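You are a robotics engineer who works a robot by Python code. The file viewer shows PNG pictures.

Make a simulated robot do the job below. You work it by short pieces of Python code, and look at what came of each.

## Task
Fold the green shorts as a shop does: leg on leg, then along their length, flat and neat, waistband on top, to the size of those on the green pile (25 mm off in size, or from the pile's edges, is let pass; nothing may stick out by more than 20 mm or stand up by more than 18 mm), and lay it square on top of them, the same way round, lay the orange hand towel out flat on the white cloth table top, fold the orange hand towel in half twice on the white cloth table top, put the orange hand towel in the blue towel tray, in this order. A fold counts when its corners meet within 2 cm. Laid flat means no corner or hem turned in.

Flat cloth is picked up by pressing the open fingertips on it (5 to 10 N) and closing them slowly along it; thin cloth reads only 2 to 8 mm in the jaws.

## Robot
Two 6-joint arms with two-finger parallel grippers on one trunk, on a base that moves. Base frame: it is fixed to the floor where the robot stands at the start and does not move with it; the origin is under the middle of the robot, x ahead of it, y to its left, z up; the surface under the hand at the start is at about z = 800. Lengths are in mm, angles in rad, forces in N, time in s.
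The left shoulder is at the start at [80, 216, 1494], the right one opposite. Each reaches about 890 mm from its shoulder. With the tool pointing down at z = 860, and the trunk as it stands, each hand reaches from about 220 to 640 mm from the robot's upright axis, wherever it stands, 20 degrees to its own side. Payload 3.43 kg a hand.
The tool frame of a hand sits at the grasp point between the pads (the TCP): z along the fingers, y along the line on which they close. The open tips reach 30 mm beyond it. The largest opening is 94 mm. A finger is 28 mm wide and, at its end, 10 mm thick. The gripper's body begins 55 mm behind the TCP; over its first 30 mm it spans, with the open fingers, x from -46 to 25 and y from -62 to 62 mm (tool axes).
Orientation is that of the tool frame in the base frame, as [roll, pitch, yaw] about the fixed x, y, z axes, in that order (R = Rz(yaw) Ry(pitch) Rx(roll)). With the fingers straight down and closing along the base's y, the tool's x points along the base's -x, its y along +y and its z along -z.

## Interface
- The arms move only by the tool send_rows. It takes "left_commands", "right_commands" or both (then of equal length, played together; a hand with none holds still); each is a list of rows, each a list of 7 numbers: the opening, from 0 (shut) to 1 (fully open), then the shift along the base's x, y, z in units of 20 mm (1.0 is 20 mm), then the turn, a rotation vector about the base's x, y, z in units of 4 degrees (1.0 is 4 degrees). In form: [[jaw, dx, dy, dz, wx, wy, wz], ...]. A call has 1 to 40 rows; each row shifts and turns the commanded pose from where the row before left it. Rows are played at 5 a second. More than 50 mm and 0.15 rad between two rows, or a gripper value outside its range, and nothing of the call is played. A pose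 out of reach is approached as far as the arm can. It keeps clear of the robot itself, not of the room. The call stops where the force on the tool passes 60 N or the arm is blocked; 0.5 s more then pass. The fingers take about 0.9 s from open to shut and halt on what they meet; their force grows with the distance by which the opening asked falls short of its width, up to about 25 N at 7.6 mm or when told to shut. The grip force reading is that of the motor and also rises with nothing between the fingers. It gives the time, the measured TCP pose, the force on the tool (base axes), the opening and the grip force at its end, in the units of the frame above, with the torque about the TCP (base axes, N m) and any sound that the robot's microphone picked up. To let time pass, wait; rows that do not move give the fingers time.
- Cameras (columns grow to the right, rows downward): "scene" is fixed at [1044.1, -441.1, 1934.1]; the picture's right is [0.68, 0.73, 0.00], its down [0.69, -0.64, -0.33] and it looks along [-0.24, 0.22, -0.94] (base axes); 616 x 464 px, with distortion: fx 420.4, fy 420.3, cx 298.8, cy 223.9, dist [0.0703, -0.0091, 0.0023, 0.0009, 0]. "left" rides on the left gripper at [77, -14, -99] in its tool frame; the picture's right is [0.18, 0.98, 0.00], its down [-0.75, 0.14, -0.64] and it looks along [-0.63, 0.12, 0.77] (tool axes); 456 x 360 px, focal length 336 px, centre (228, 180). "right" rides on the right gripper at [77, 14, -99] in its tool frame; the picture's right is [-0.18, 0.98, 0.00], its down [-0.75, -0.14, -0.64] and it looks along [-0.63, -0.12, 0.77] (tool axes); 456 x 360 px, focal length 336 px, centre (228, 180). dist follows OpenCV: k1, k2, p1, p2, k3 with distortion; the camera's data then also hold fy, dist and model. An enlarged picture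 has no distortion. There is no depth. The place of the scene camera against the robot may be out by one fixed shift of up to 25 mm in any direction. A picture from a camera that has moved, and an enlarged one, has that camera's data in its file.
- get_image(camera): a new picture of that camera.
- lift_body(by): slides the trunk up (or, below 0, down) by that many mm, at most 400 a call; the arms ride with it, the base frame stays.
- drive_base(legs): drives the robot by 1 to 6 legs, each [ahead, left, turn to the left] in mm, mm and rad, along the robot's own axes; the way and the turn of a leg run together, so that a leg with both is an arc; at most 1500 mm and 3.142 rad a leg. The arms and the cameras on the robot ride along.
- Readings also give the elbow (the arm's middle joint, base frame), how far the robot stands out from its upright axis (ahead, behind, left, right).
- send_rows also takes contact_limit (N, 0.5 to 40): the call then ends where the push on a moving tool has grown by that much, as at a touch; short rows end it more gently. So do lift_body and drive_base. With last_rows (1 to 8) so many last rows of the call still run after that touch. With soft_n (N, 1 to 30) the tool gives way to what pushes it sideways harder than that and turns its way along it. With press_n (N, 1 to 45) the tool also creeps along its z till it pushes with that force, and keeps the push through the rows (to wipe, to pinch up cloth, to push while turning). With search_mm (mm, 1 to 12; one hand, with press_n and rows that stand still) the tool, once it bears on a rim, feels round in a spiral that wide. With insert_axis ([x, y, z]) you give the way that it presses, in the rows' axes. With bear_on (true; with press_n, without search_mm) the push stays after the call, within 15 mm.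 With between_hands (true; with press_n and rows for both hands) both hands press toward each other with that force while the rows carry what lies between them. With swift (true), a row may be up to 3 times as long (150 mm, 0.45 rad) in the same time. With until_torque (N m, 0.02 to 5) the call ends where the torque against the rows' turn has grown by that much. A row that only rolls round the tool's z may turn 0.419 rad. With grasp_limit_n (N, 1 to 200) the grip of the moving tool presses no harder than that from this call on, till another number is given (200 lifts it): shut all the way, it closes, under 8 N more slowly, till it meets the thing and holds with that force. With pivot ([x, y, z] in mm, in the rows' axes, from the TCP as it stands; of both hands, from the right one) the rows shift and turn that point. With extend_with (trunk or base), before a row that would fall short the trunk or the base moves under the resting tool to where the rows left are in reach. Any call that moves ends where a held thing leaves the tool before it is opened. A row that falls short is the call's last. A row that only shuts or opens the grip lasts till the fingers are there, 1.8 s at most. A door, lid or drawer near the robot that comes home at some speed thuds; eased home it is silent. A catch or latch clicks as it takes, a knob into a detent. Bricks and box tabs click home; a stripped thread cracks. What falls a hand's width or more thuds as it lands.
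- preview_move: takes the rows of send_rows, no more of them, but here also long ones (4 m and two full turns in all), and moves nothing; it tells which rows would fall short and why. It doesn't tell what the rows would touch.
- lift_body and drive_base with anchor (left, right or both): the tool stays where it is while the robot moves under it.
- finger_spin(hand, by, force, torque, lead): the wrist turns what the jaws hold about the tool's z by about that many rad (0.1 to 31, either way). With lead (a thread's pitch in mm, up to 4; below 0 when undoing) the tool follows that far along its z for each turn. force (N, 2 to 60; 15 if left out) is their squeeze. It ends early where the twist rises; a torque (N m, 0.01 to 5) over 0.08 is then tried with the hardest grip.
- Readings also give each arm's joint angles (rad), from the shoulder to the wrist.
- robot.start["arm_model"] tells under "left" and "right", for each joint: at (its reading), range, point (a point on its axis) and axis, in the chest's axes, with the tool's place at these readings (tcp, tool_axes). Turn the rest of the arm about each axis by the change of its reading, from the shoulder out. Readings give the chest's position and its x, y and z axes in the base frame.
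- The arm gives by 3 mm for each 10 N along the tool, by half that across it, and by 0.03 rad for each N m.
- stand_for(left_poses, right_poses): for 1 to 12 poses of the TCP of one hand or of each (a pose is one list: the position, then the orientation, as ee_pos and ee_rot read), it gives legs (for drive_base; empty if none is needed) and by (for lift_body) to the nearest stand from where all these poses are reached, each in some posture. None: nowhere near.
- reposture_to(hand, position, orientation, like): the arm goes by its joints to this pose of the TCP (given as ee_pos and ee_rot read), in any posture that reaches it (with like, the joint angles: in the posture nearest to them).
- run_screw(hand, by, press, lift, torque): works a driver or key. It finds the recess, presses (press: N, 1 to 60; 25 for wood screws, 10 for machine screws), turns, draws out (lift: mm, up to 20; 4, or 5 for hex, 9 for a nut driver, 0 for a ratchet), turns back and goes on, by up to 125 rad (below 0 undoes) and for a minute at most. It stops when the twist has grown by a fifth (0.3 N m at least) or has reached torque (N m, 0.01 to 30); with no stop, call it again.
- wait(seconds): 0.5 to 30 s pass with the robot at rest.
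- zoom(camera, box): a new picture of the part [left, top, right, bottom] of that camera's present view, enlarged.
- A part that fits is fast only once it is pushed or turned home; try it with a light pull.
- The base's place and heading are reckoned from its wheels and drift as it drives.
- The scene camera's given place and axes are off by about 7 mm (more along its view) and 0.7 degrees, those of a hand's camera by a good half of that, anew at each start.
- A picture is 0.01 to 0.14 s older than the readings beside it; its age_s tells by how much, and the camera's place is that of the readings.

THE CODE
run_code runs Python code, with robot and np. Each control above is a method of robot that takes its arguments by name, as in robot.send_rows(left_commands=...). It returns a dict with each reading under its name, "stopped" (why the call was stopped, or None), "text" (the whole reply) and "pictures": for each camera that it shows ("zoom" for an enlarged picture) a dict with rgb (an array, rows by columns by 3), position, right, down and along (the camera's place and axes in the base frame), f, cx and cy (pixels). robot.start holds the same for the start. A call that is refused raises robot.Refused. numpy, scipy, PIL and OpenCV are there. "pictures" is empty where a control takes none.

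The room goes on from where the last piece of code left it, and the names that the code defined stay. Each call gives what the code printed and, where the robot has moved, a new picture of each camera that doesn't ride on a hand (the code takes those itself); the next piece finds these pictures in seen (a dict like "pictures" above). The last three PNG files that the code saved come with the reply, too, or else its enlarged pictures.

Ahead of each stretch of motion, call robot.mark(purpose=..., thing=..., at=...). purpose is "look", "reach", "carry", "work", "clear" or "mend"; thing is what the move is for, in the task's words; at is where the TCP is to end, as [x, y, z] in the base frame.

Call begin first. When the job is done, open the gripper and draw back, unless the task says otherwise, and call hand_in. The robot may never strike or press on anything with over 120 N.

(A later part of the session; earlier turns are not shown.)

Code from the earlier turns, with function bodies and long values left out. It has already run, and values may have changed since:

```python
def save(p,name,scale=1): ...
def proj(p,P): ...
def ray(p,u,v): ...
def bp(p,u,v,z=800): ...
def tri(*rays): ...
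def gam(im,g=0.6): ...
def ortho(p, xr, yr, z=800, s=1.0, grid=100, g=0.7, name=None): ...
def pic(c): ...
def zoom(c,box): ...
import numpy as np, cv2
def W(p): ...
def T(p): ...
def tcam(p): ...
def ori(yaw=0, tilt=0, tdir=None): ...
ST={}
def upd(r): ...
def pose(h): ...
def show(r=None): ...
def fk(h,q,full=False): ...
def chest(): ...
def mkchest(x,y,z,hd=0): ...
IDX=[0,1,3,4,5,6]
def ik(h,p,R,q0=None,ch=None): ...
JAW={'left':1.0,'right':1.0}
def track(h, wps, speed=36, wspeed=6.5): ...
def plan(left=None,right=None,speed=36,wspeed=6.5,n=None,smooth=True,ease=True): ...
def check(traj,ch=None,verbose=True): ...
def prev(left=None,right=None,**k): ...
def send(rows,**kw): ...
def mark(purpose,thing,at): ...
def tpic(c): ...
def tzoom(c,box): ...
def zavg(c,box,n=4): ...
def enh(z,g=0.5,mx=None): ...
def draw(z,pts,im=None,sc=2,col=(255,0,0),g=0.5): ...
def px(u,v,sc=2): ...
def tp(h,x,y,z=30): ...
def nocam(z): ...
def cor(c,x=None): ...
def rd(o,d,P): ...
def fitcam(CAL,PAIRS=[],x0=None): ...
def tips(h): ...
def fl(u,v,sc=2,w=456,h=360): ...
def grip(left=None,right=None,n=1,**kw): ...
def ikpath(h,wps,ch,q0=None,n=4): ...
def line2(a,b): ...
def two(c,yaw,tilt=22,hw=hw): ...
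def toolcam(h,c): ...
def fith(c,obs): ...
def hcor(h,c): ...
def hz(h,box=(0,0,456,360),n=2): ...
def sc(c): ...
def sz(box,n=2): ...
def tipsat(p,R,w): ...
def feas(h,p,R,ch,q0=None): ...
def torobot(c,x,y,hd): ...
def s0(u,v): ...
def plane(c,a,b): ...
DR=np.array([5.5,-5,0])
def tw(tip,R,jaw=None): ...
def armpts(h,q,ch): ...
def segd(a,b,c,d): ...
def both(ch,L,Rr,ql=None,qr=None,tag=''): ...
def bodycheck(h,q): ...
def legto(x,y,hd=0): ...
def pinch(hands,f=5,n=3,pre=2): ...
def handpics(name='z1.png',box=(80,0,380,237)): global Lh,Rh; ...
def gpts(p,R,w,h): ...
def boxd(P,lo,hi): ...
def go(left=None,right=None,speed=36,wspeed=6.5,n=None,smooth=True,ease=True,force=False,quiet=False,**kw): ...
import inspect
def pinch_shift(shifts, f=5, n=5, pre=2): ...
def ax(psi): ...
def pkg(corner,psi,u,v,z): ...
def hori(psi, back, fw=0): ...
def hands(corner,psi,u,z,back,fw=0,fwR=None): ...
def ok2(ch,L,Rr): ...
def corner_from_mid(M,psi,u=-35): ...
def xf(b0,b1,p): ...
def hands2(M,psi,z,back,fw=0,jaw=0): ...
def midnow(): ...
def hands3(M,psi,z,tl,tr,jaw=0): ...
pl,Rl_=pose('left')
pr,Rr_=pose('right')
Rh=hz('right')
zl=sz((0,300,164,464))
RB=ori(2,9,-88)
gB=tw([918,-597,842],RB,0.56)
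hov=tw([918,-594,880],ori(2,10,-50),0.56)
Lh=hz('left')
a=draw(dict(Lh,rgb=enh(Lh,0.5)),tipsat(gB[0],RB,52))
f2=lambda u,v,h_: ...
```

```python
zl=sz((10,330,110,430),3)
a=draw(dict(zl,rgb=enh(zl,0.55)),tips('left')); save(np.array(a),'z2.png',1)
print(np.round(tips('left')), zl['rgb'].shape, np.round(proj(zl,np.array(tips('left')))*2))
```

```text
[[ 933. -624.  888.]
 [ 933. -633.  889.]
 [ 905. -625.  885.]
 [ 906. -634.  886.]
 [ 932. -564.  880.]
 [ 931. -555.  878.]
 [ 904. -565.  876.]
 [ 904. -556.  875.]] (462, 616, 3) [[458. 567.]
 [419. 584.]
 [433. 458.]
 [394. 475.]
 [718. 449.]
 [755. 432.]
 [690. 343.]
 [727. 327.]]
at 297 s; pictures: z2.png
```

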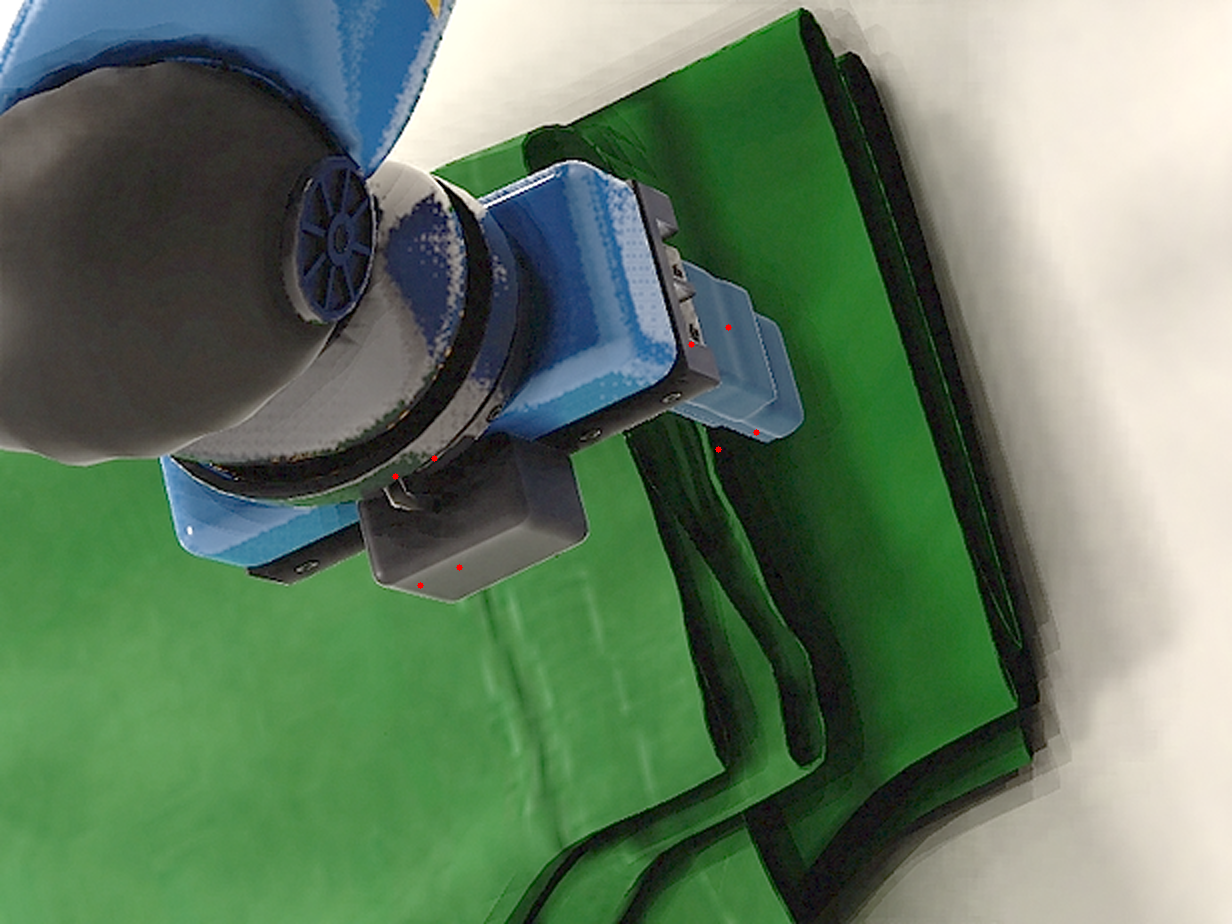

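```python
print(DR)
DR=np.array(DR)+np.array([-3.4,-11.1,0])
zl=sz((10,330,110,430),3)
print(np.round(proj(zl,np.array(tips('left')))*2)[5])
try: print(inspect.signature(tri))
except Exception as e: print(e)
def tri2(p1,uv1,p2,uv2):
    A=np.zeros((3,3)); b=np.zeros(3); L=[]
    for p,uv in ((p1,uv1),(p2,uv2)):
        o=bp(p,uv[0],uv[1],900.); o2=bp(p,uv[0],uv[1],800.); d=(o2-o)/np.linalg.norm(o2-o)
        M=np.eye(3)-np.outer(d,d); A+=M; b+=M@o; L.append((o,M))
    x=np.linalg.solve(A,b); return x.round(1), round(float(sum(np.linalg.norm(M@(x-o)) for o,M in L)),1)
H=lambda u,v:(u/2,v/2)
print('pile corner',tri2(Lh,H(531,379),zl,H(1015,708)))
print('L3/4 corner',tri2(Lh,H(413,400),zl,H(812,772)))
print('L1 corner',tri2(Lh,H(374,394),zl,H(724,768)))
```

```text
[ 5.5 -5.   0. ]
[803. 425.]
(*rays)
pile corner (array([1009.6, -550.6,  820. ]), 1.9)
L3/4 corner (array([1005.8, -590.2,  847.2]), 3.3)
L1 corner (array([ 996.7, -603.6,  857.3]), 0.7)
at 297 s; pictures: 696_zoom.png, 697_zoom.png, 698_zoom.png
```

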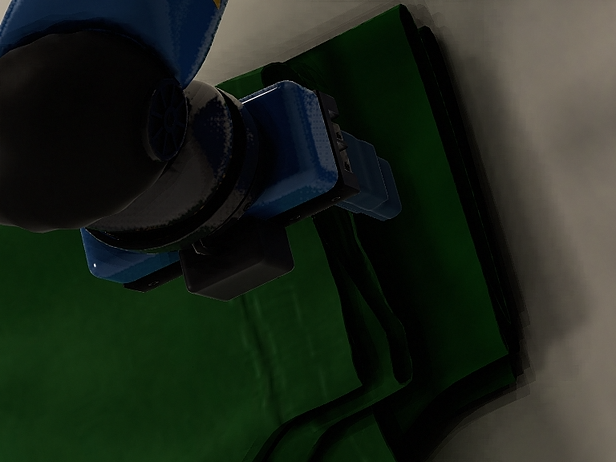

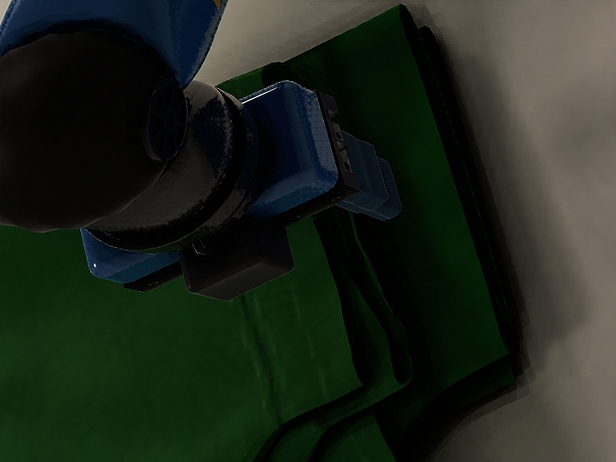

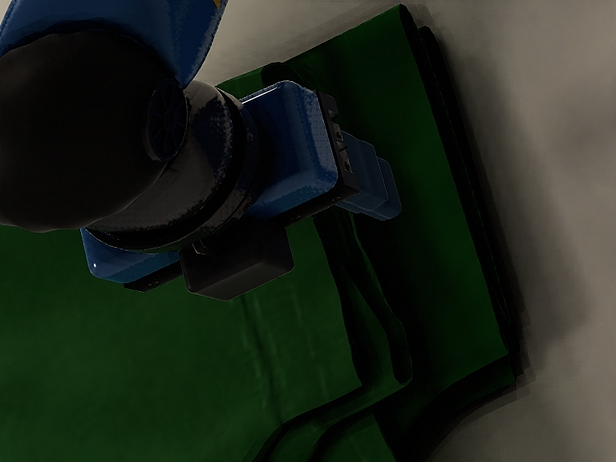

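```python
tl=60
RB=ori(2,tl,-88)
off=np.array([0,-np.cos(np.radians(tl)),np.sin(np.radians(tl))])*20
pre=tw(np.array([916,-582,835.5])+off,RB,40/94)
ins=tw(np.array([917,-607,837])+off,RB,40/94)
fin=tw([918,-632,851],RB,0)
out=tw([916,-580,846],RB,0)
mid=tw([916,-585,880],ori(2,40,-80),0.47)
q=ST['left_joint angles']
for w in (mid,pre,ins,fin,out):
    e,q=feas('left',w[0],w[1],chest(),q); print(round(e,1),q[IDX].round(2),round(gpts(w[0],w[1],40,'left')[:,2].min()))
prev(left=[mid,pre])
```

```text
0.0 [ 0.58  0.16  1.8   0.71 -1.77  0.23] 860
0.0 [ 0.69  0.19  1.47  1.05 -1.7   0.03] 827
0.0 [ 0.63  0.19  1.48  1.05 -1.66  0.07] 828
0.0 [ 0.6   0.19  1.47  1.05 -1.62  0.08] 825
0.0 [ 0.72  0.2   1.44  1.05 -1.72 -0.  ] 820
left n 10 maxerr 0.0 at 0 qend [ 0.69  0.19  0.    1.47  1.05 -1.7   0.03] maxdq 0.12
10 rows; every row is in reach
at 297 s; pictures: scene
```

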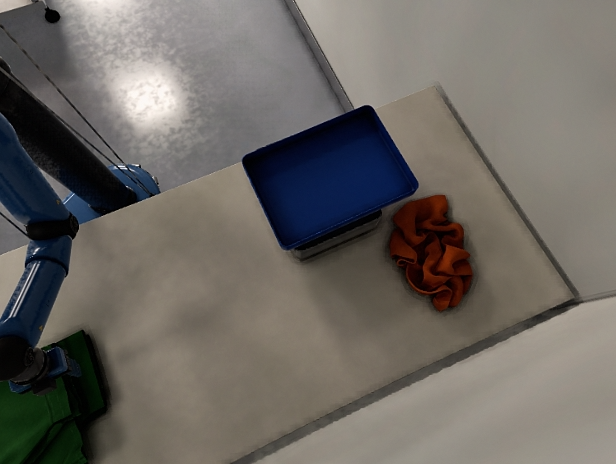

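```python
mark('reach','green shorts (waistband)',pre[0])
r=go(left=[mid,pre],speed=24)
Lh=hz('left'); save(enh(Lh,0.45),'z1.png',2)
zl=sz((10,330,110,430),3); save(enh(zl,0.5),'z2.png',1.5)
```

```text
left [ 914.4 -561.7  870.6] z [ 0.03 -0.87 -0.5 ] yaw 1.9 w 38.5 gf 0.0 F [-1.4  6.3 10.6] q [0.7, 0.195, 0.0, 1.473, 1.056, -1.71, 0.033]
right [ 816.8 -811.8  972.3] z [ 0.19  0.18 -0.97] yaw 2.7 w 47.1 gf 0.0 F [ 0.6 -0.8  0.2] q [-0.483, 0.576, 0.0, 1.522, 0.202, -1.911, -0.019]
base [ 306. -593.] -31.8 chest z 1325.8 t 298.8
at 299 s; pictures: scene, z1.png, z2.png
```

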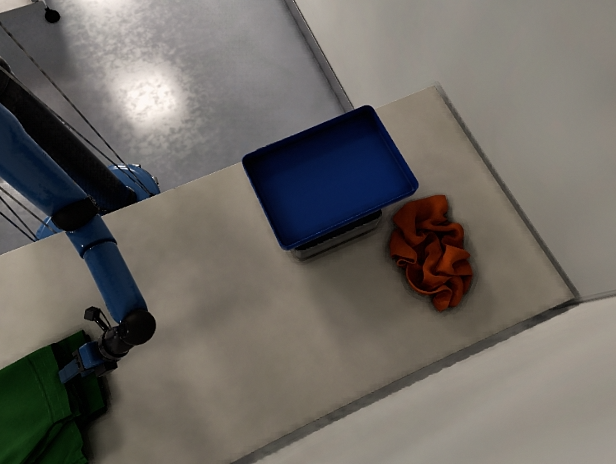

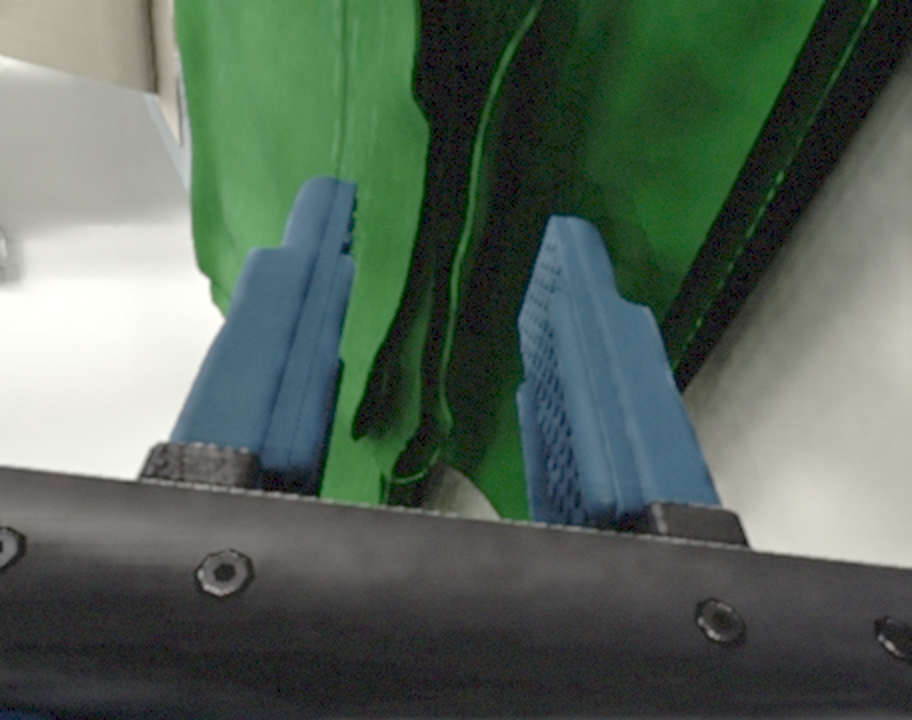

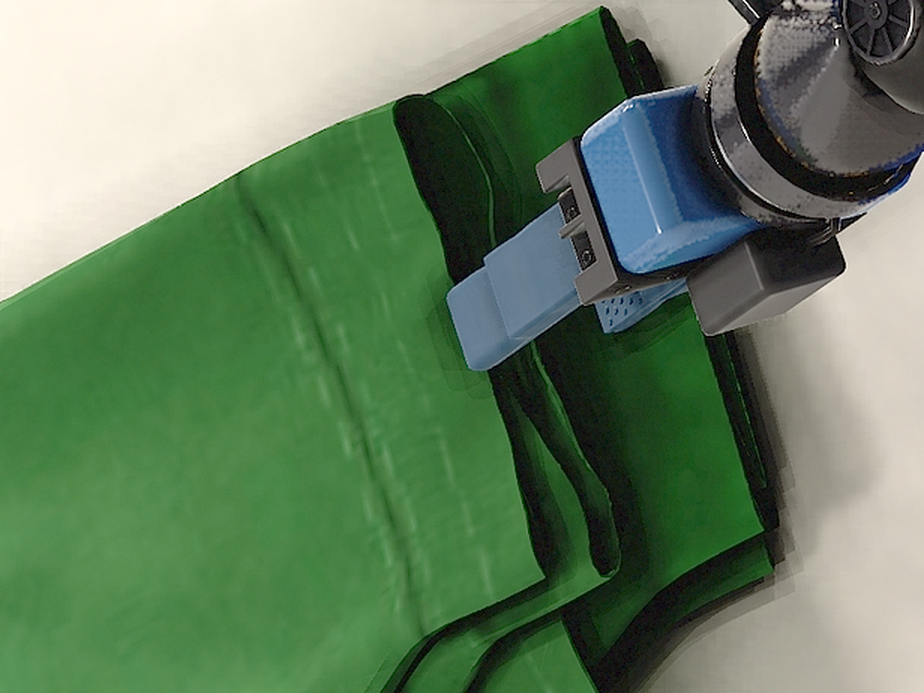

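```python
def bpY(z,u,v,Y):
    a=bp(z,u,v,900.); b=bp(z,u,v,800.); t=(Y-a[1])/(b[1]-a[1]); return (a+t*(b-a)).round(1)
for Y in (-592,-595,-598):
    print(Y,[bpY(Lh,u/2,v/2,Y) for u,v in ((505,60),(478,160),(460,260),(448,350))])
print('L1',[bpY(Lh,u/2,v/2,-609) for u,v in ((416,60),(428,140),(415,250))])
print([bp(zl,u/1.5,v/1.5,h_).round() for h_ in (842,848) for u,v in ((493,220),(535,350),(560,420))])
print(np.round(tips('left')))
```

```text
-592 [array([ 877. , -592. ,  847.1]), array([ 896.4, -592. ,  847.7]), array([ 920.7, -592. ,  846.1]), array([ 948.6, -592. ,  842.9])]
-595 [array([ 878.1, -595. ,  844.8]), array([ 898.1, -595. ,  845.5]), array([ 923.1, -595. ,  843.8]), array([ 951.8, -595. ,  840.5])]
-598 [array([ 879.2, -598. ,  842.5]), array([ 899.8, -598. ,  843.2]), array([ 925.5, -598. ,  841.5]), array([ 955.1, -598. ,  838.2])]
L1 [array([ 883.7, -609. ,  855.4]), array([ 900.5, -609. ,  849.4]), array([ 929.1, -609. ,  847.3])]
[array([ 877., -596.,  842.]), array([ 924., -594.,  842.]), array([ 950., -592.,  842.]), array([ 879., -594.,  848.]), array([ 926., -592.,  848.]), array([ 951., -590.,  848.])]
[[ 930. -599.  876.]
 [ 930. -603.  884.]
 [ 902. -600.  876.]
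 [ 902. -604.  884.]
 [ 929. -576.  836.]
 [ 929. -571.  828.]
 [ 901. -577.  835.]
 [ 901. -572.  828.]]
at 299 s; pictures: none, as the robot has not moved
```

```python
def close_shift(shifts,n=5,lag=1,**kw):
    rows={}
    for h,s in shifts.items():
        d=(W(np.array(s,float))-W(np.zeros(3)))/20/n
        js=[JAW[h]*(1-(i+1)/n) for i in range(n)]+[0.0]*lag
        ds=[np.zeros(3)]*lag+[d]*n
        rows[h+'_commands']=[[float(j),*map(float,x),0,0,0] for j,x in zip(js,ds)]
    r=send(rows,**kw); show(r); return r
mark('work','green shorts (waistband)',[916,-606,871])
ins=tw([916,-614,858.5],RB,40/94)
r=go(left=[ins],speed=9,quiet=True)
r=close_shift({'left':[0,-18,-2]},n=4,lag=1)
Lh=hz('left'); save(enh(Lh,0.45),'z1.png',2)
zl=sz((10,330,110,430),3); save(enh(zl,0.5),'z2.png',1.5)
```

```text
left [ 918.5 -610.   867.4] z [ 0.02 -0.86 -0.5 ] yaw 2.3 w 0.1 gf 18.2 F [ 0.1 -0.1  0.3] q [0.586, 0.192, 0.0, 1.473, 1.044, -1.618, 0.087]
right [ 817.8 -814.8  970.6] z [ 0.19  0.18 -0.97] yaw 2.7 w 47.1 gf 0.0 F [-0.1 -0.4  0.4] q [-0.485, 0.576, 0.0, 1.522, 0.202, -1.911, -0.019]
base [ 306. -593.] -31.9 chest z 1326.3 t 302.0
at 302 s; pictures: scene, z1.png, z2.png
```

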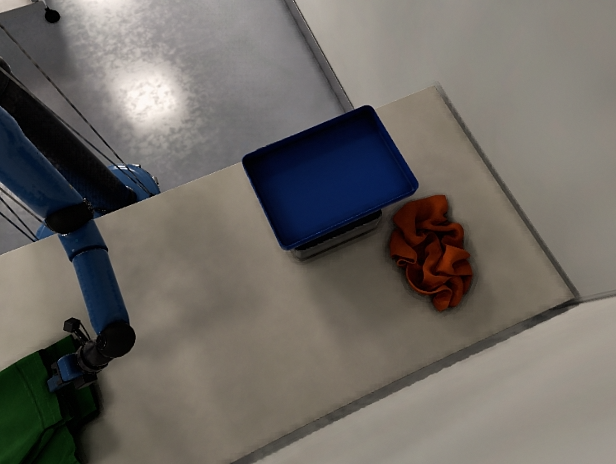

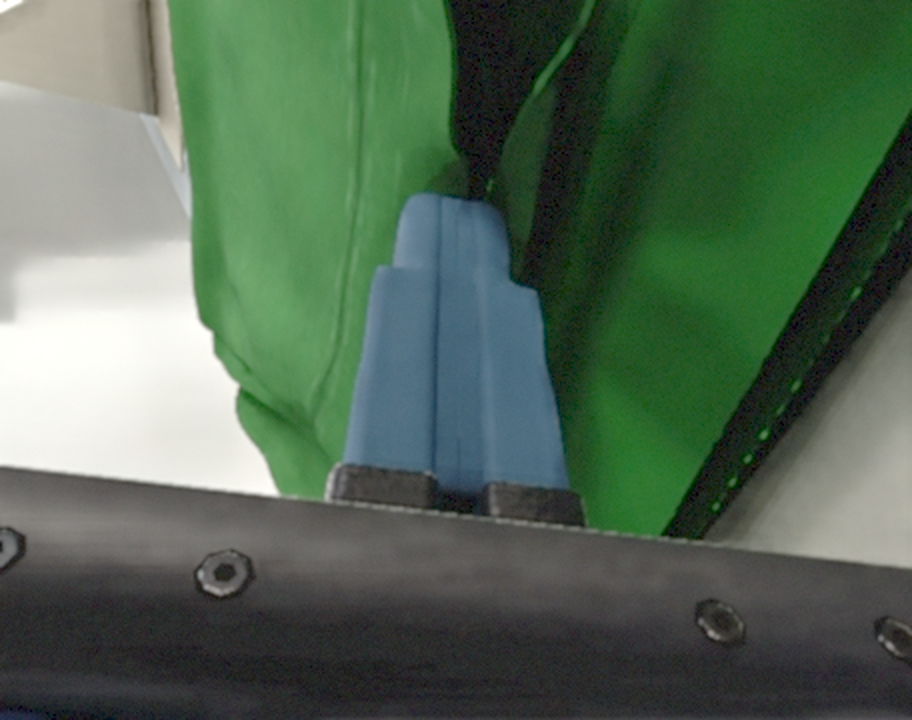

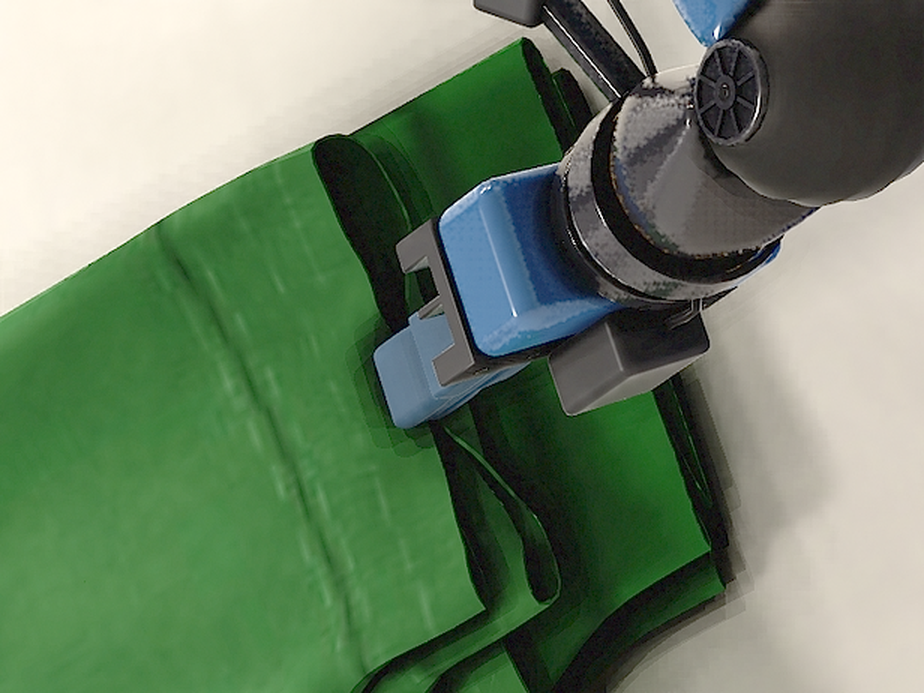

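```python
pre=tw([917,-608,858],RB,36/94)
mark('mend','green shorts (waistband)',pre[0])
r=go(left=[pre],n=4)
Lh=hz('left'); save(enh(Lh,0.45),'z1.png',2)
zl=sz((0,330,110,440),3); save(enh(zl,0.5),'z2.png',1.5)
ortho(dict(zl,rgb=enh(zl,0.5)),(780,1150),(-850,-500),830,2.0,grid=50,g=1,name='o.png')
print(np.round(tips('left')))
```

```text
left [ 916.8 -581.5  872.1] z [ 0.03 -0.87 -0.5 ] yaw 1.9 w 35.8 gf 0.0 F [-0.4  0.7  0.8] q [0.654, 0.19, 0.0, 1.492, 1.052, -1.679, 0.066]
right [ 817.7 -814.8  970.6] z [ 0.19  0.18 -0.97] yaw 2.7 w 47.1 gf 0.0 F [-0.  -0.5  0.4] q [-0.485, 0.576, 0.0, 1.522, 0.202, -1.911, -0.019]
base [ 306. -593.] -31.9 chest z 1326.3 t 303.1
[[ 932. -618.  876.]
 [ 932. -622.  884.]
 [ 904. -619.  876.]
 [ 904. -623.  884.]
 [ 931. -596.  838.]
 [ 931. -591.  830.]
 [ 903. -597.  838.]
 [ 903. -592.  830.]]
at 303 s; pictures: scene, z1.png, z2.png, o.png
```

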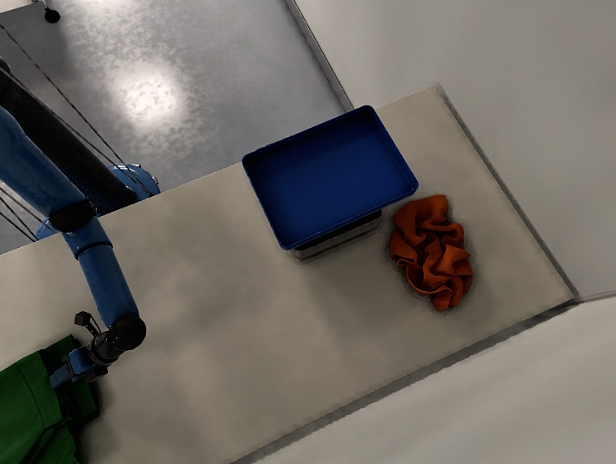

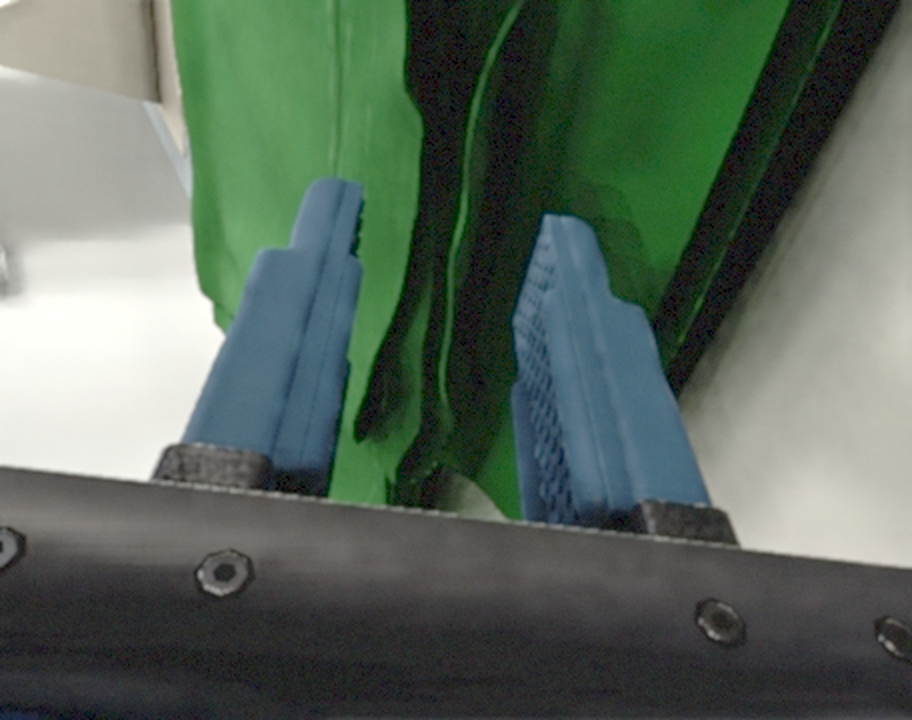

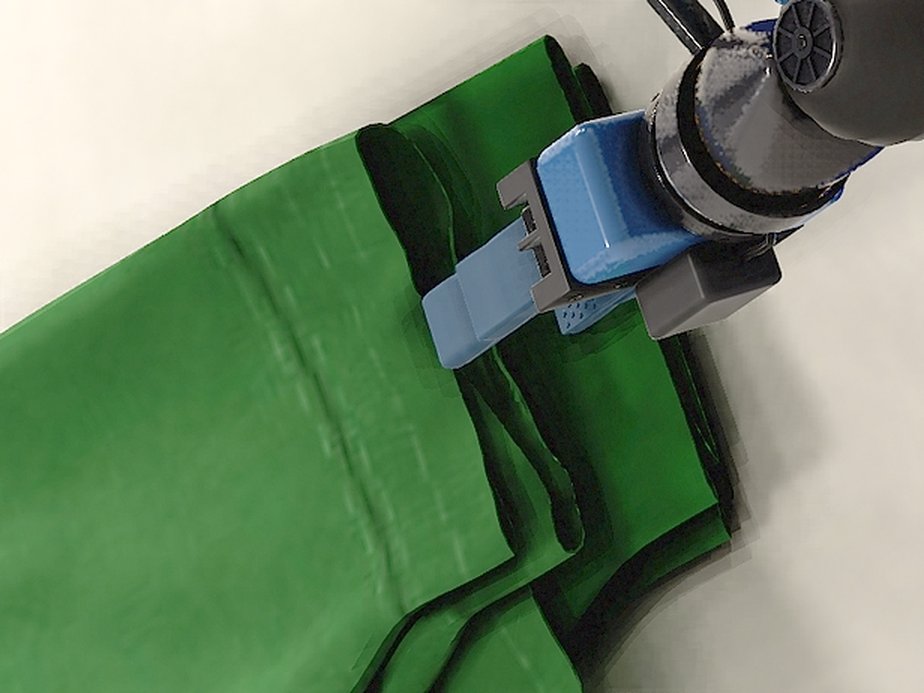

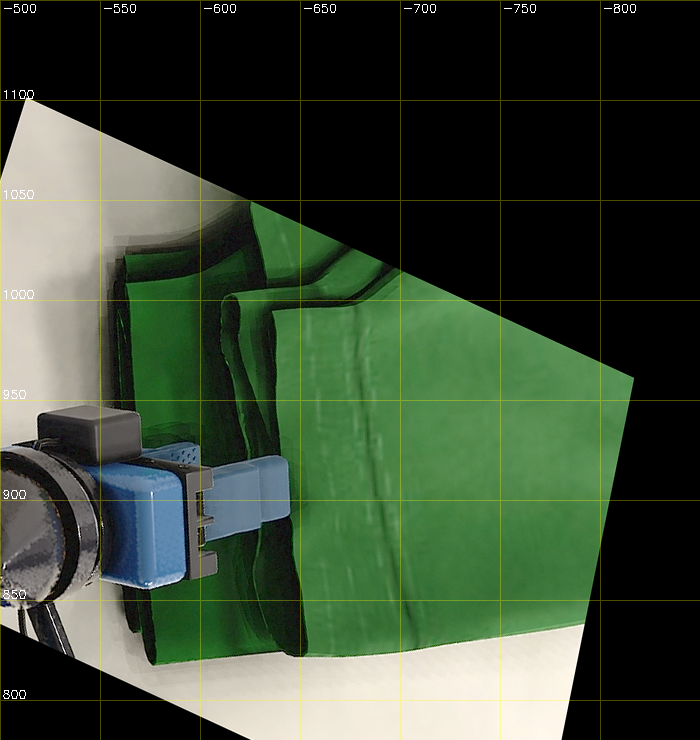

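```python
ins=tw([917,-639,859.5],RB,36/94)
mark('mend','green shorts (waistband)',ins[0])
r=go(left=[tw([917,-615,859.5],RB,36/94),ins],speed=10,smooth=False)
Lh=hz('left'); save(enh(Lh,0.45),'z1.png',2)
zl=sz((0,330,110,440),3); save(enh(zl,0.5),'z2.png',1.5)
print(np.round(tips('left')))
```

```text
left [ 913.4 -613.7  876.5] z [ 0.03 -0.86 -0.5 ] yaw 1.9 w 35.8 gf 0.1 F [ 0.9 -0.1 -0.3] q [0.579, 0.178, 0.0, 1.52, 1.045, -1.623, 0.119]
right [ 817.7 -814.7  970.6] z [ 0.19  0.18 -0.97] yaw 2.7 w 47.1 gf 0.0 F [ 0.2 -0.3 -0.4] q [-0.485, 0.576, 0.0, 1.522, 0.202, -1.911, -0.019]
base [ 306. -593.] -31.9 chest z 1326.3 t 304.6
[[ 929. -650.  880.]
 [ 929. -655.  888.]
 [ 901. -651.  880.]
 [ 901. -656.  888.]
 [ 928. -628.  842.]
 [ 928. -624.  835.]
 [ 900. -629.  842.]
 [ 900. -625.  835.]]
at 305 s; pictures: scene, z1.png, z2.png
```

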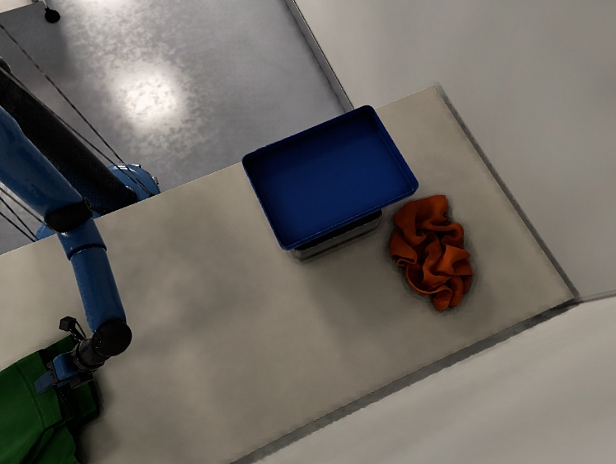

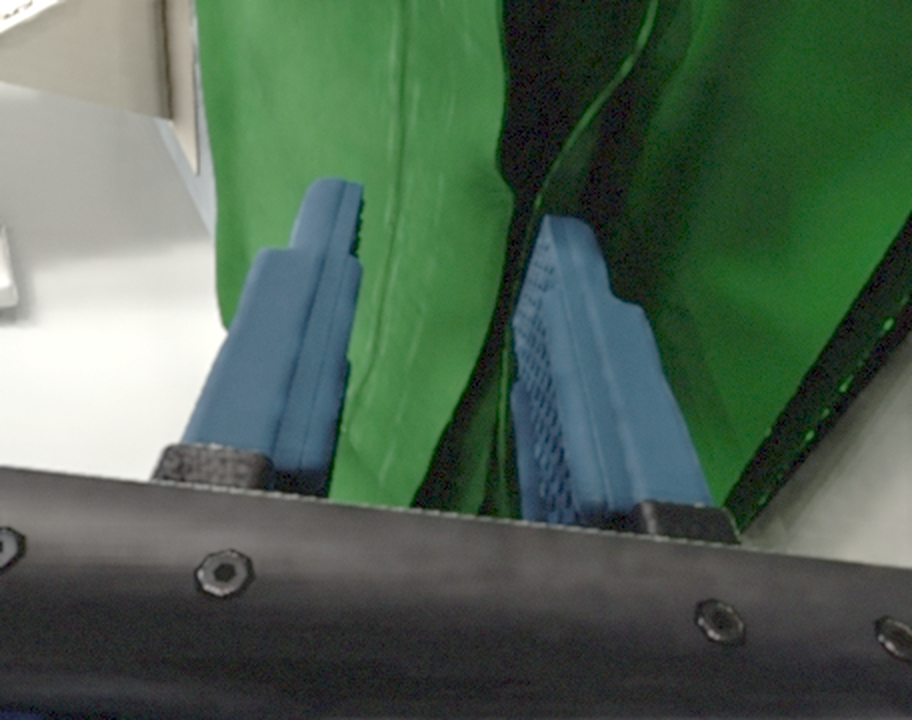

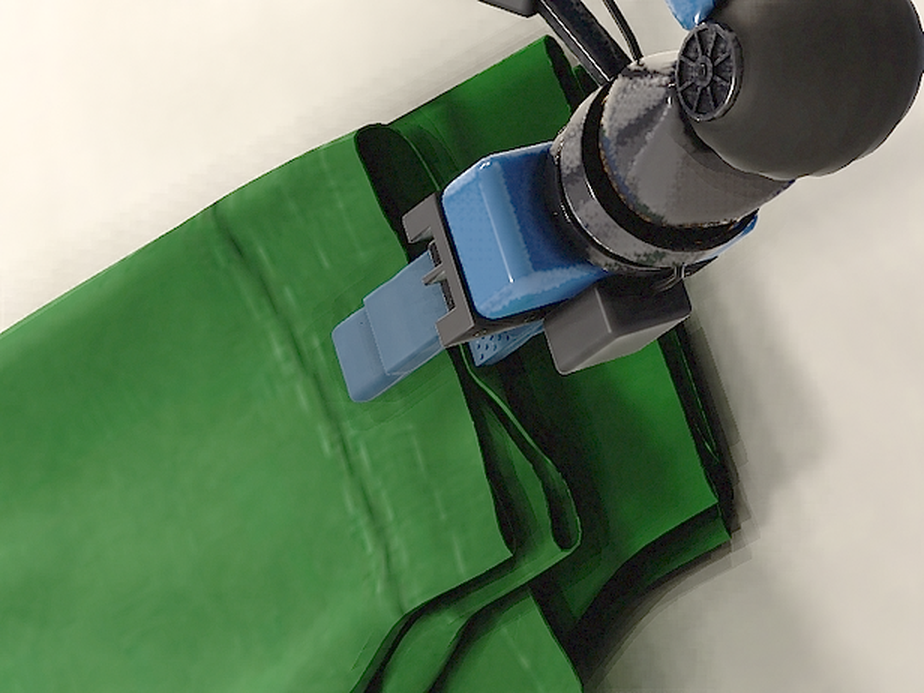

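```python
p0=pose('left')[0]
mark('mend','green shorts (waistband)',p0+np.array([0,18,-4]))
r=go(left=[(p0+np.array([0,16,0.]),RB,None),(p0+np.array([0,19,-3.8]),RB,None)],speed=9,smooth=False)
Lh=hz('left'); save(enh(Lh,0.45),'z1.png',2)
print(np.round(tips('left'),1))
```

```text
left [ 913.9 -593.8  873.1] z [ 0.04 -0.87 -0.49] yaw 2.0 w 35.8 gf 0.0 F [-0.3  0.2 -0.1] q [0.628, 0.176, 0.0, 1.508, 1.059, -1.651, 0.084]
right [ 817.8 -814.8  970.6] z [ 0.19  0.18 -0.97] yaw 2.7 w 47.1 gf 0.2 F [ 0.  -0.3 -0.1] q [-0.485, 0.576, 0.0, 1.522, 0.202, -1.911, -0.019]
base [ 306. -593.] -31.9 chest z 1326.3 t 305.9
[[ 929.4 -630.1  877.4]
 [ 929.5 -634.6  885.2]
 [ 901.4 -631.3  877.3]
 [ 901.6 -635.7  885.1]
 [ 928.6 -608.5  839.3]
 [ 928.4 -604.1  831.5]
 [ 900.6 -609.7  839.2]
 [ 900.5 -605.2  831.4]]
at 306 s; pictures: scene, z1.png
```

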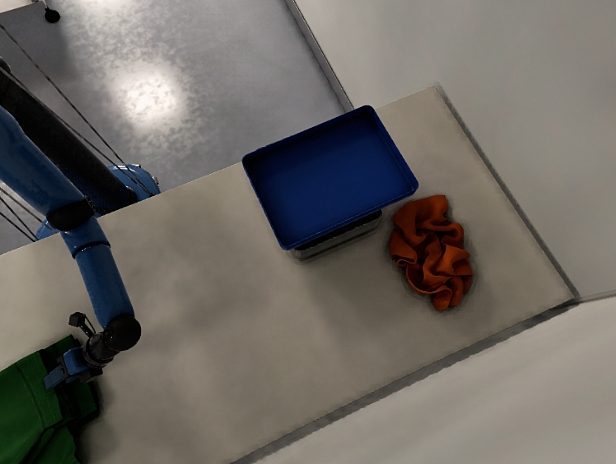

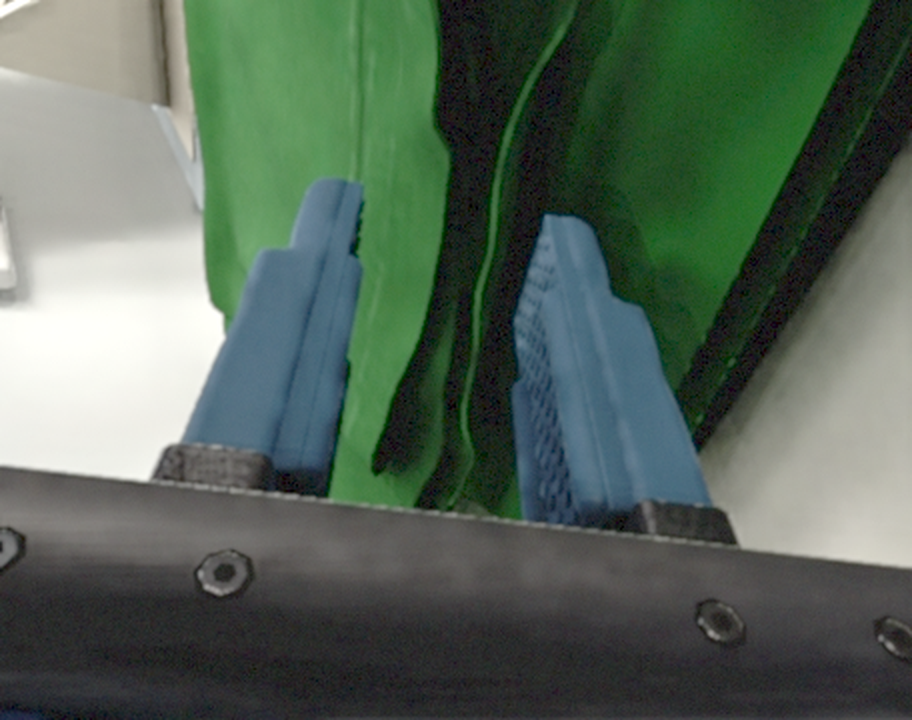

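```python
for Y in (-615,-618): print(Y,[bpY(Lh,u/2,v/2,Y) for u,v in ((525,90),(497,170),(487,260),(473,350))])
p0=pose('left')[0]
mark('mend','green shorts (waistband)',p0+np.array([0,-21,-2]))
r=go(left=[(p0+np.array([0,-5,-1.5]),RB,None),(p0+np.array([0,-21,-2]),RB,None)],speed=6,smooth=False,contact_limit=2.5)
Lh=hz('left'); save(enh(Lh,0.45),'z1.png',2)
print(np.round(tips('left'),1))
zl=sz((0,330,110,440),3); save(enh(zl,0.5),'z2.png',1.5)
```

```text
-615 [array([ 876.6, -615. ,  850.3]), array([ 891.6, -615. ,  851.7]), array([ 912.5, -615. ,  848.2]), array([ 938.9, -615. ,  844.8])]
-618 [array([ 877.9, -618. ,  847.9]), array([ 893.4, -618. ,  849.4]), array([ 914.9, -618. ,  845.7]), array([ 942.2, -618. ,  842.2])]
STOPPED: stopped in row 4 (left hand): the force on the tool changed by as much as was asked; the commanded pose now lies on the row's line, as far along as the tool got
left [ 914.  -601.9  871.1] z [ 0.03 -0.87 -0.5 ] yaw 2.1 w 35.8 gf 0.0 F [-0.4  0.2  0.6] q [0.607, 0.18, 0.0, 1.503, 1.049, -1.641, 0.091]
right [ 817.5 -814.9  970.6] z [ 0.19  0.17 -0.97] yaw 2.6 w 47.1 gf 0.0 F [-0.3 -0.9  0.4] q [-0.485, 0.576, 0.0, 1.522, 0.202, -1.911, -0.019]
base [ 306. -593.] -31.9 chest z 1326.3 t 307.2
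[[ 929.3 -638.3  875.1]
 [ 929.4 -642.8  882.9]
 [ 901.3 -639.3  875.1]
 [ 901.4 -643.8  882.9]
 [ 928.5 -616.5  837.1]
 [ 928.3 -612.   829.3]
 [ 900.5 -617.5  837.2]
 [ 900.3 -613.   829.4]]
at 307 s; pictures: scene, z1.png, z2.png
```

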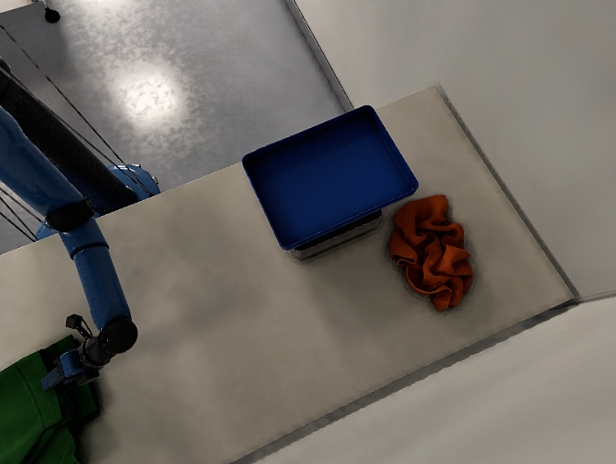

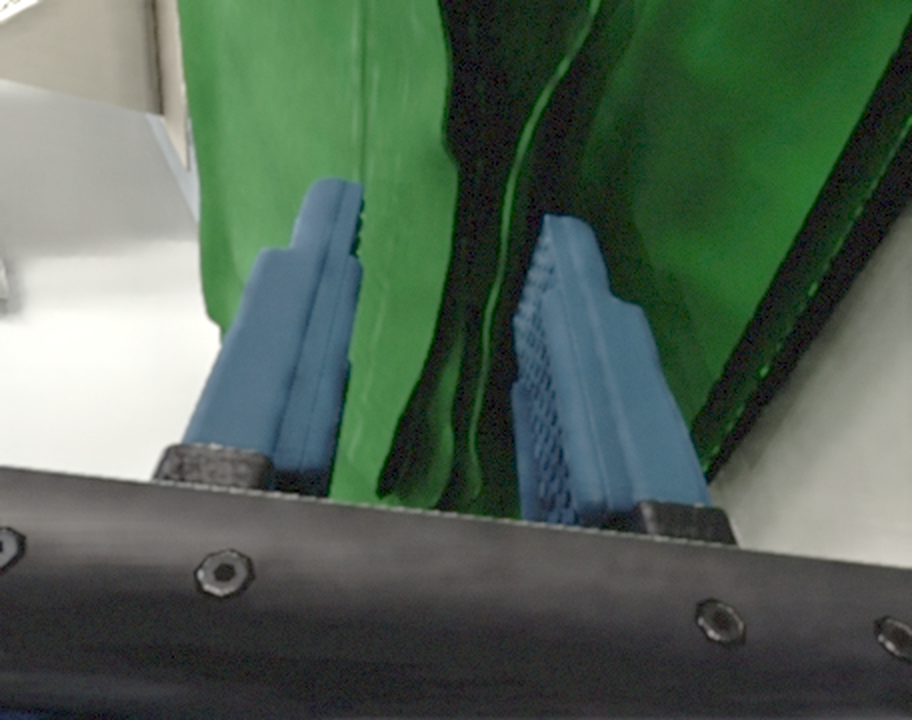

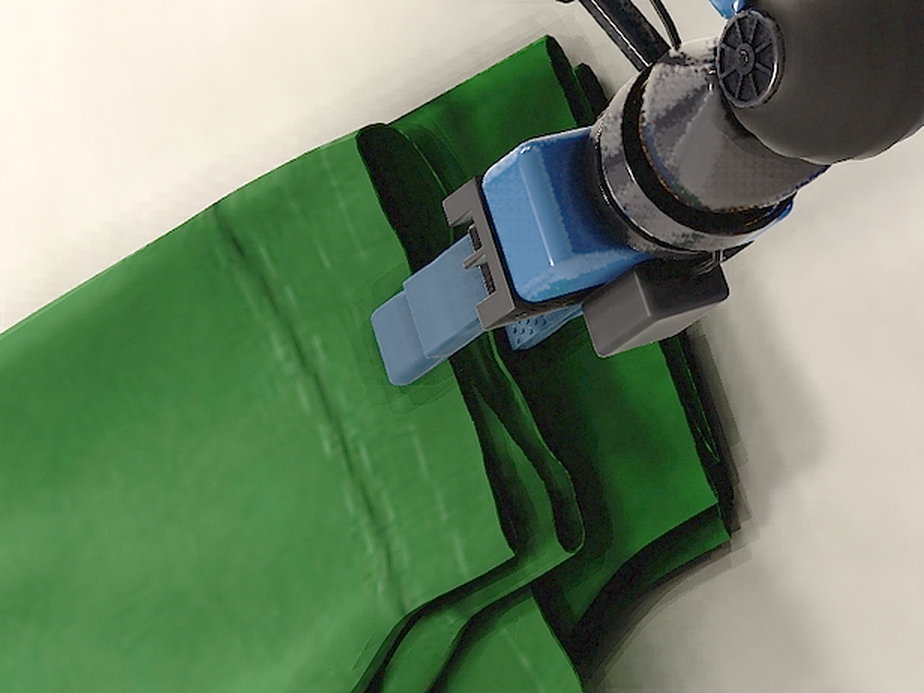

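```python
p0=pose('left')[0]
mark('mend','green shorts (waistband)',p0+np.array([0,-14,1.2]))
r=go(left=[(p0+np.array([0,-2,1.2]),RB,None),(p0+np.array([0,-14,1.2]),RB,None)],speed=5,smooth=False,contact_limit=2.5)
Lh=hz('left',(150,0,380,230)); save(enh(Lh,0.4),'z1.png',2)
print(np.round(tips('left'),1))
zl=sz((20,350,90,420),3); save(enh(zl,0.45),'z2.png',1.5)
```

```text
left [ 914.8 -615.   870.8] z [ 0.03 -0.86 -0.5 ] yaw 2.1 w 35.9 gf 0.1 F [0.1 1.2 1.1] q [0.574, 0.182, 0.0, 1.501, 1.045, -1.611, 0.108]
right [ 817.6 -814.5  970.7] z [ 0.19  0.18 -0.97] yaw 2.7 w 47.1 gf 0.1 F [-0.1  0.1 -0.8] q [-0.485, 0.576, 0.0, 1.522, 0.202, -1.911, -0.019]
base [ 306. -593.] -31.9 chest z 1326.3 t 308.6
[[ 930.1 -651.5  874.6]
 [ 930.2 -656.   882.4]
 [ 902.1 -652.5  874.7]
 [ 902.3 -657.   882.5]
 [ 929.3 -629.5  836.7]
 [ 929.1 -624.9  828.9]
 [ 901.3 -630.4  836.8]
 [ 901.1 -625.9  829. ]]
at 309 s; pictures: scene, z1.png, z2.png
```

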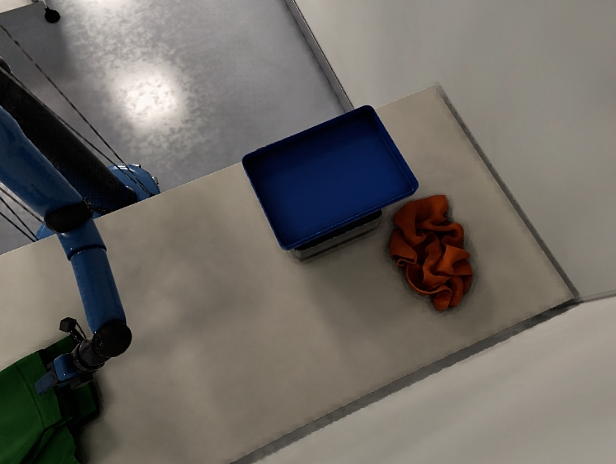

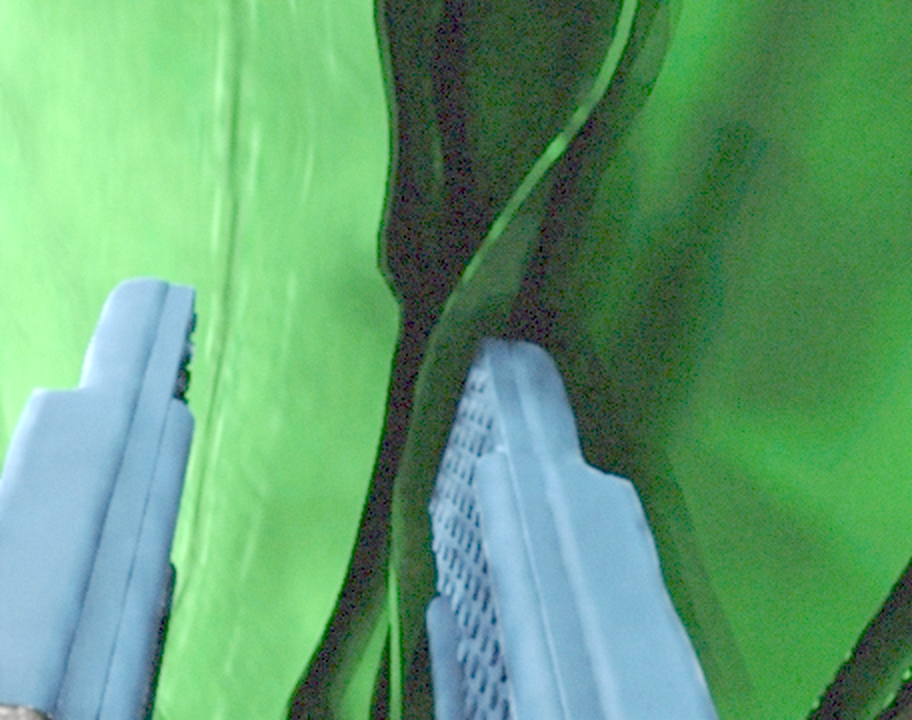

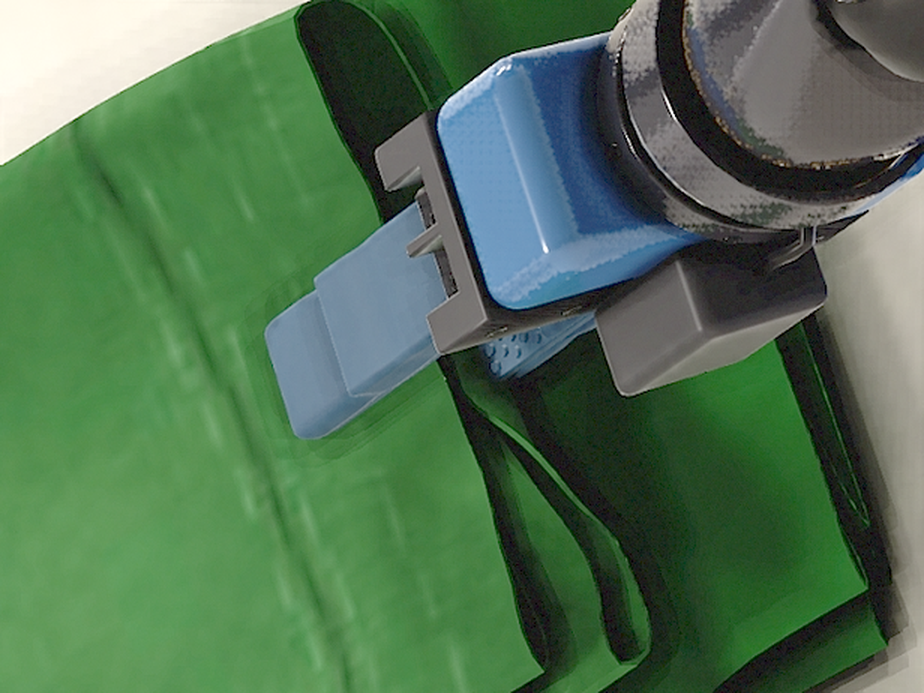

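```python
def about_outer(tl,w,corner):
    R=ori(2,tl,-88); a=np.radians(tl)
    return tw(np.array(corner)+np.array([0,-np.cos(a),np.sin(a)])*w/2,R,w/94)
wps=[about_outer(35,39,[916,-630,841.5]),about_outer(7,42,[916,-630,842])]
prev(left=wps,speed=20,wspeed=6)
mark('mend','green shorts (waistband)',wps[-1][0])
r=go(left=wps,speed=20,wspeed=6)
Lh=hz('left'); save(enh(Lh,0.45),'z1.png',2)
print(np.round(tips('left'),1))
zl=sz((0,330,110,440),3); save(enh(zl,0.5),'z2.png',1.5)
```

```text
left n 11 maxerr 0.0 at 10 qend [ 0.17  0.33  0.    1.61  0.12 -1.89  0.47] maxdq 0.1
11 rows; every row is in reach
left [ 914.8 -647.2  875.3] z [ 0.   -0.12 -0.99] yaw 1.9 w 41.4 gf 0.8 F [-0.   0.4  0.3] q [0.164, 0.332, 0.0, 1.618, 0.12, -1.899, 0.469]
right [ 817.7 -814.7  970.6] z [ 0.19  0.18 -0.97] yaw 2.7 w 47.1 gf 0.0 F [-0.1 -1.1 -0.6] q [-0.485, 0.576, 0.0, 1.522, 0.202, -1.911, -0.019]
base [ 306. -593.] -31.9 chest z 1326.3 t 311.4
[[ 929.7 -674.9  848.5]
 [ 930.  -683.9  849.6]
 [ 901.7 -675.9  848.6]
 [ 902.  -684.8  849.7]
 [ 928.1 -625.9  842.5]
 [ 927.8 -617.   841.4]
 [ 900.1 -626.9  842.5]
 [ 899.8 -617.9  841.4]]
at 311 s; pictures: scene, z1.png, z2.png
```

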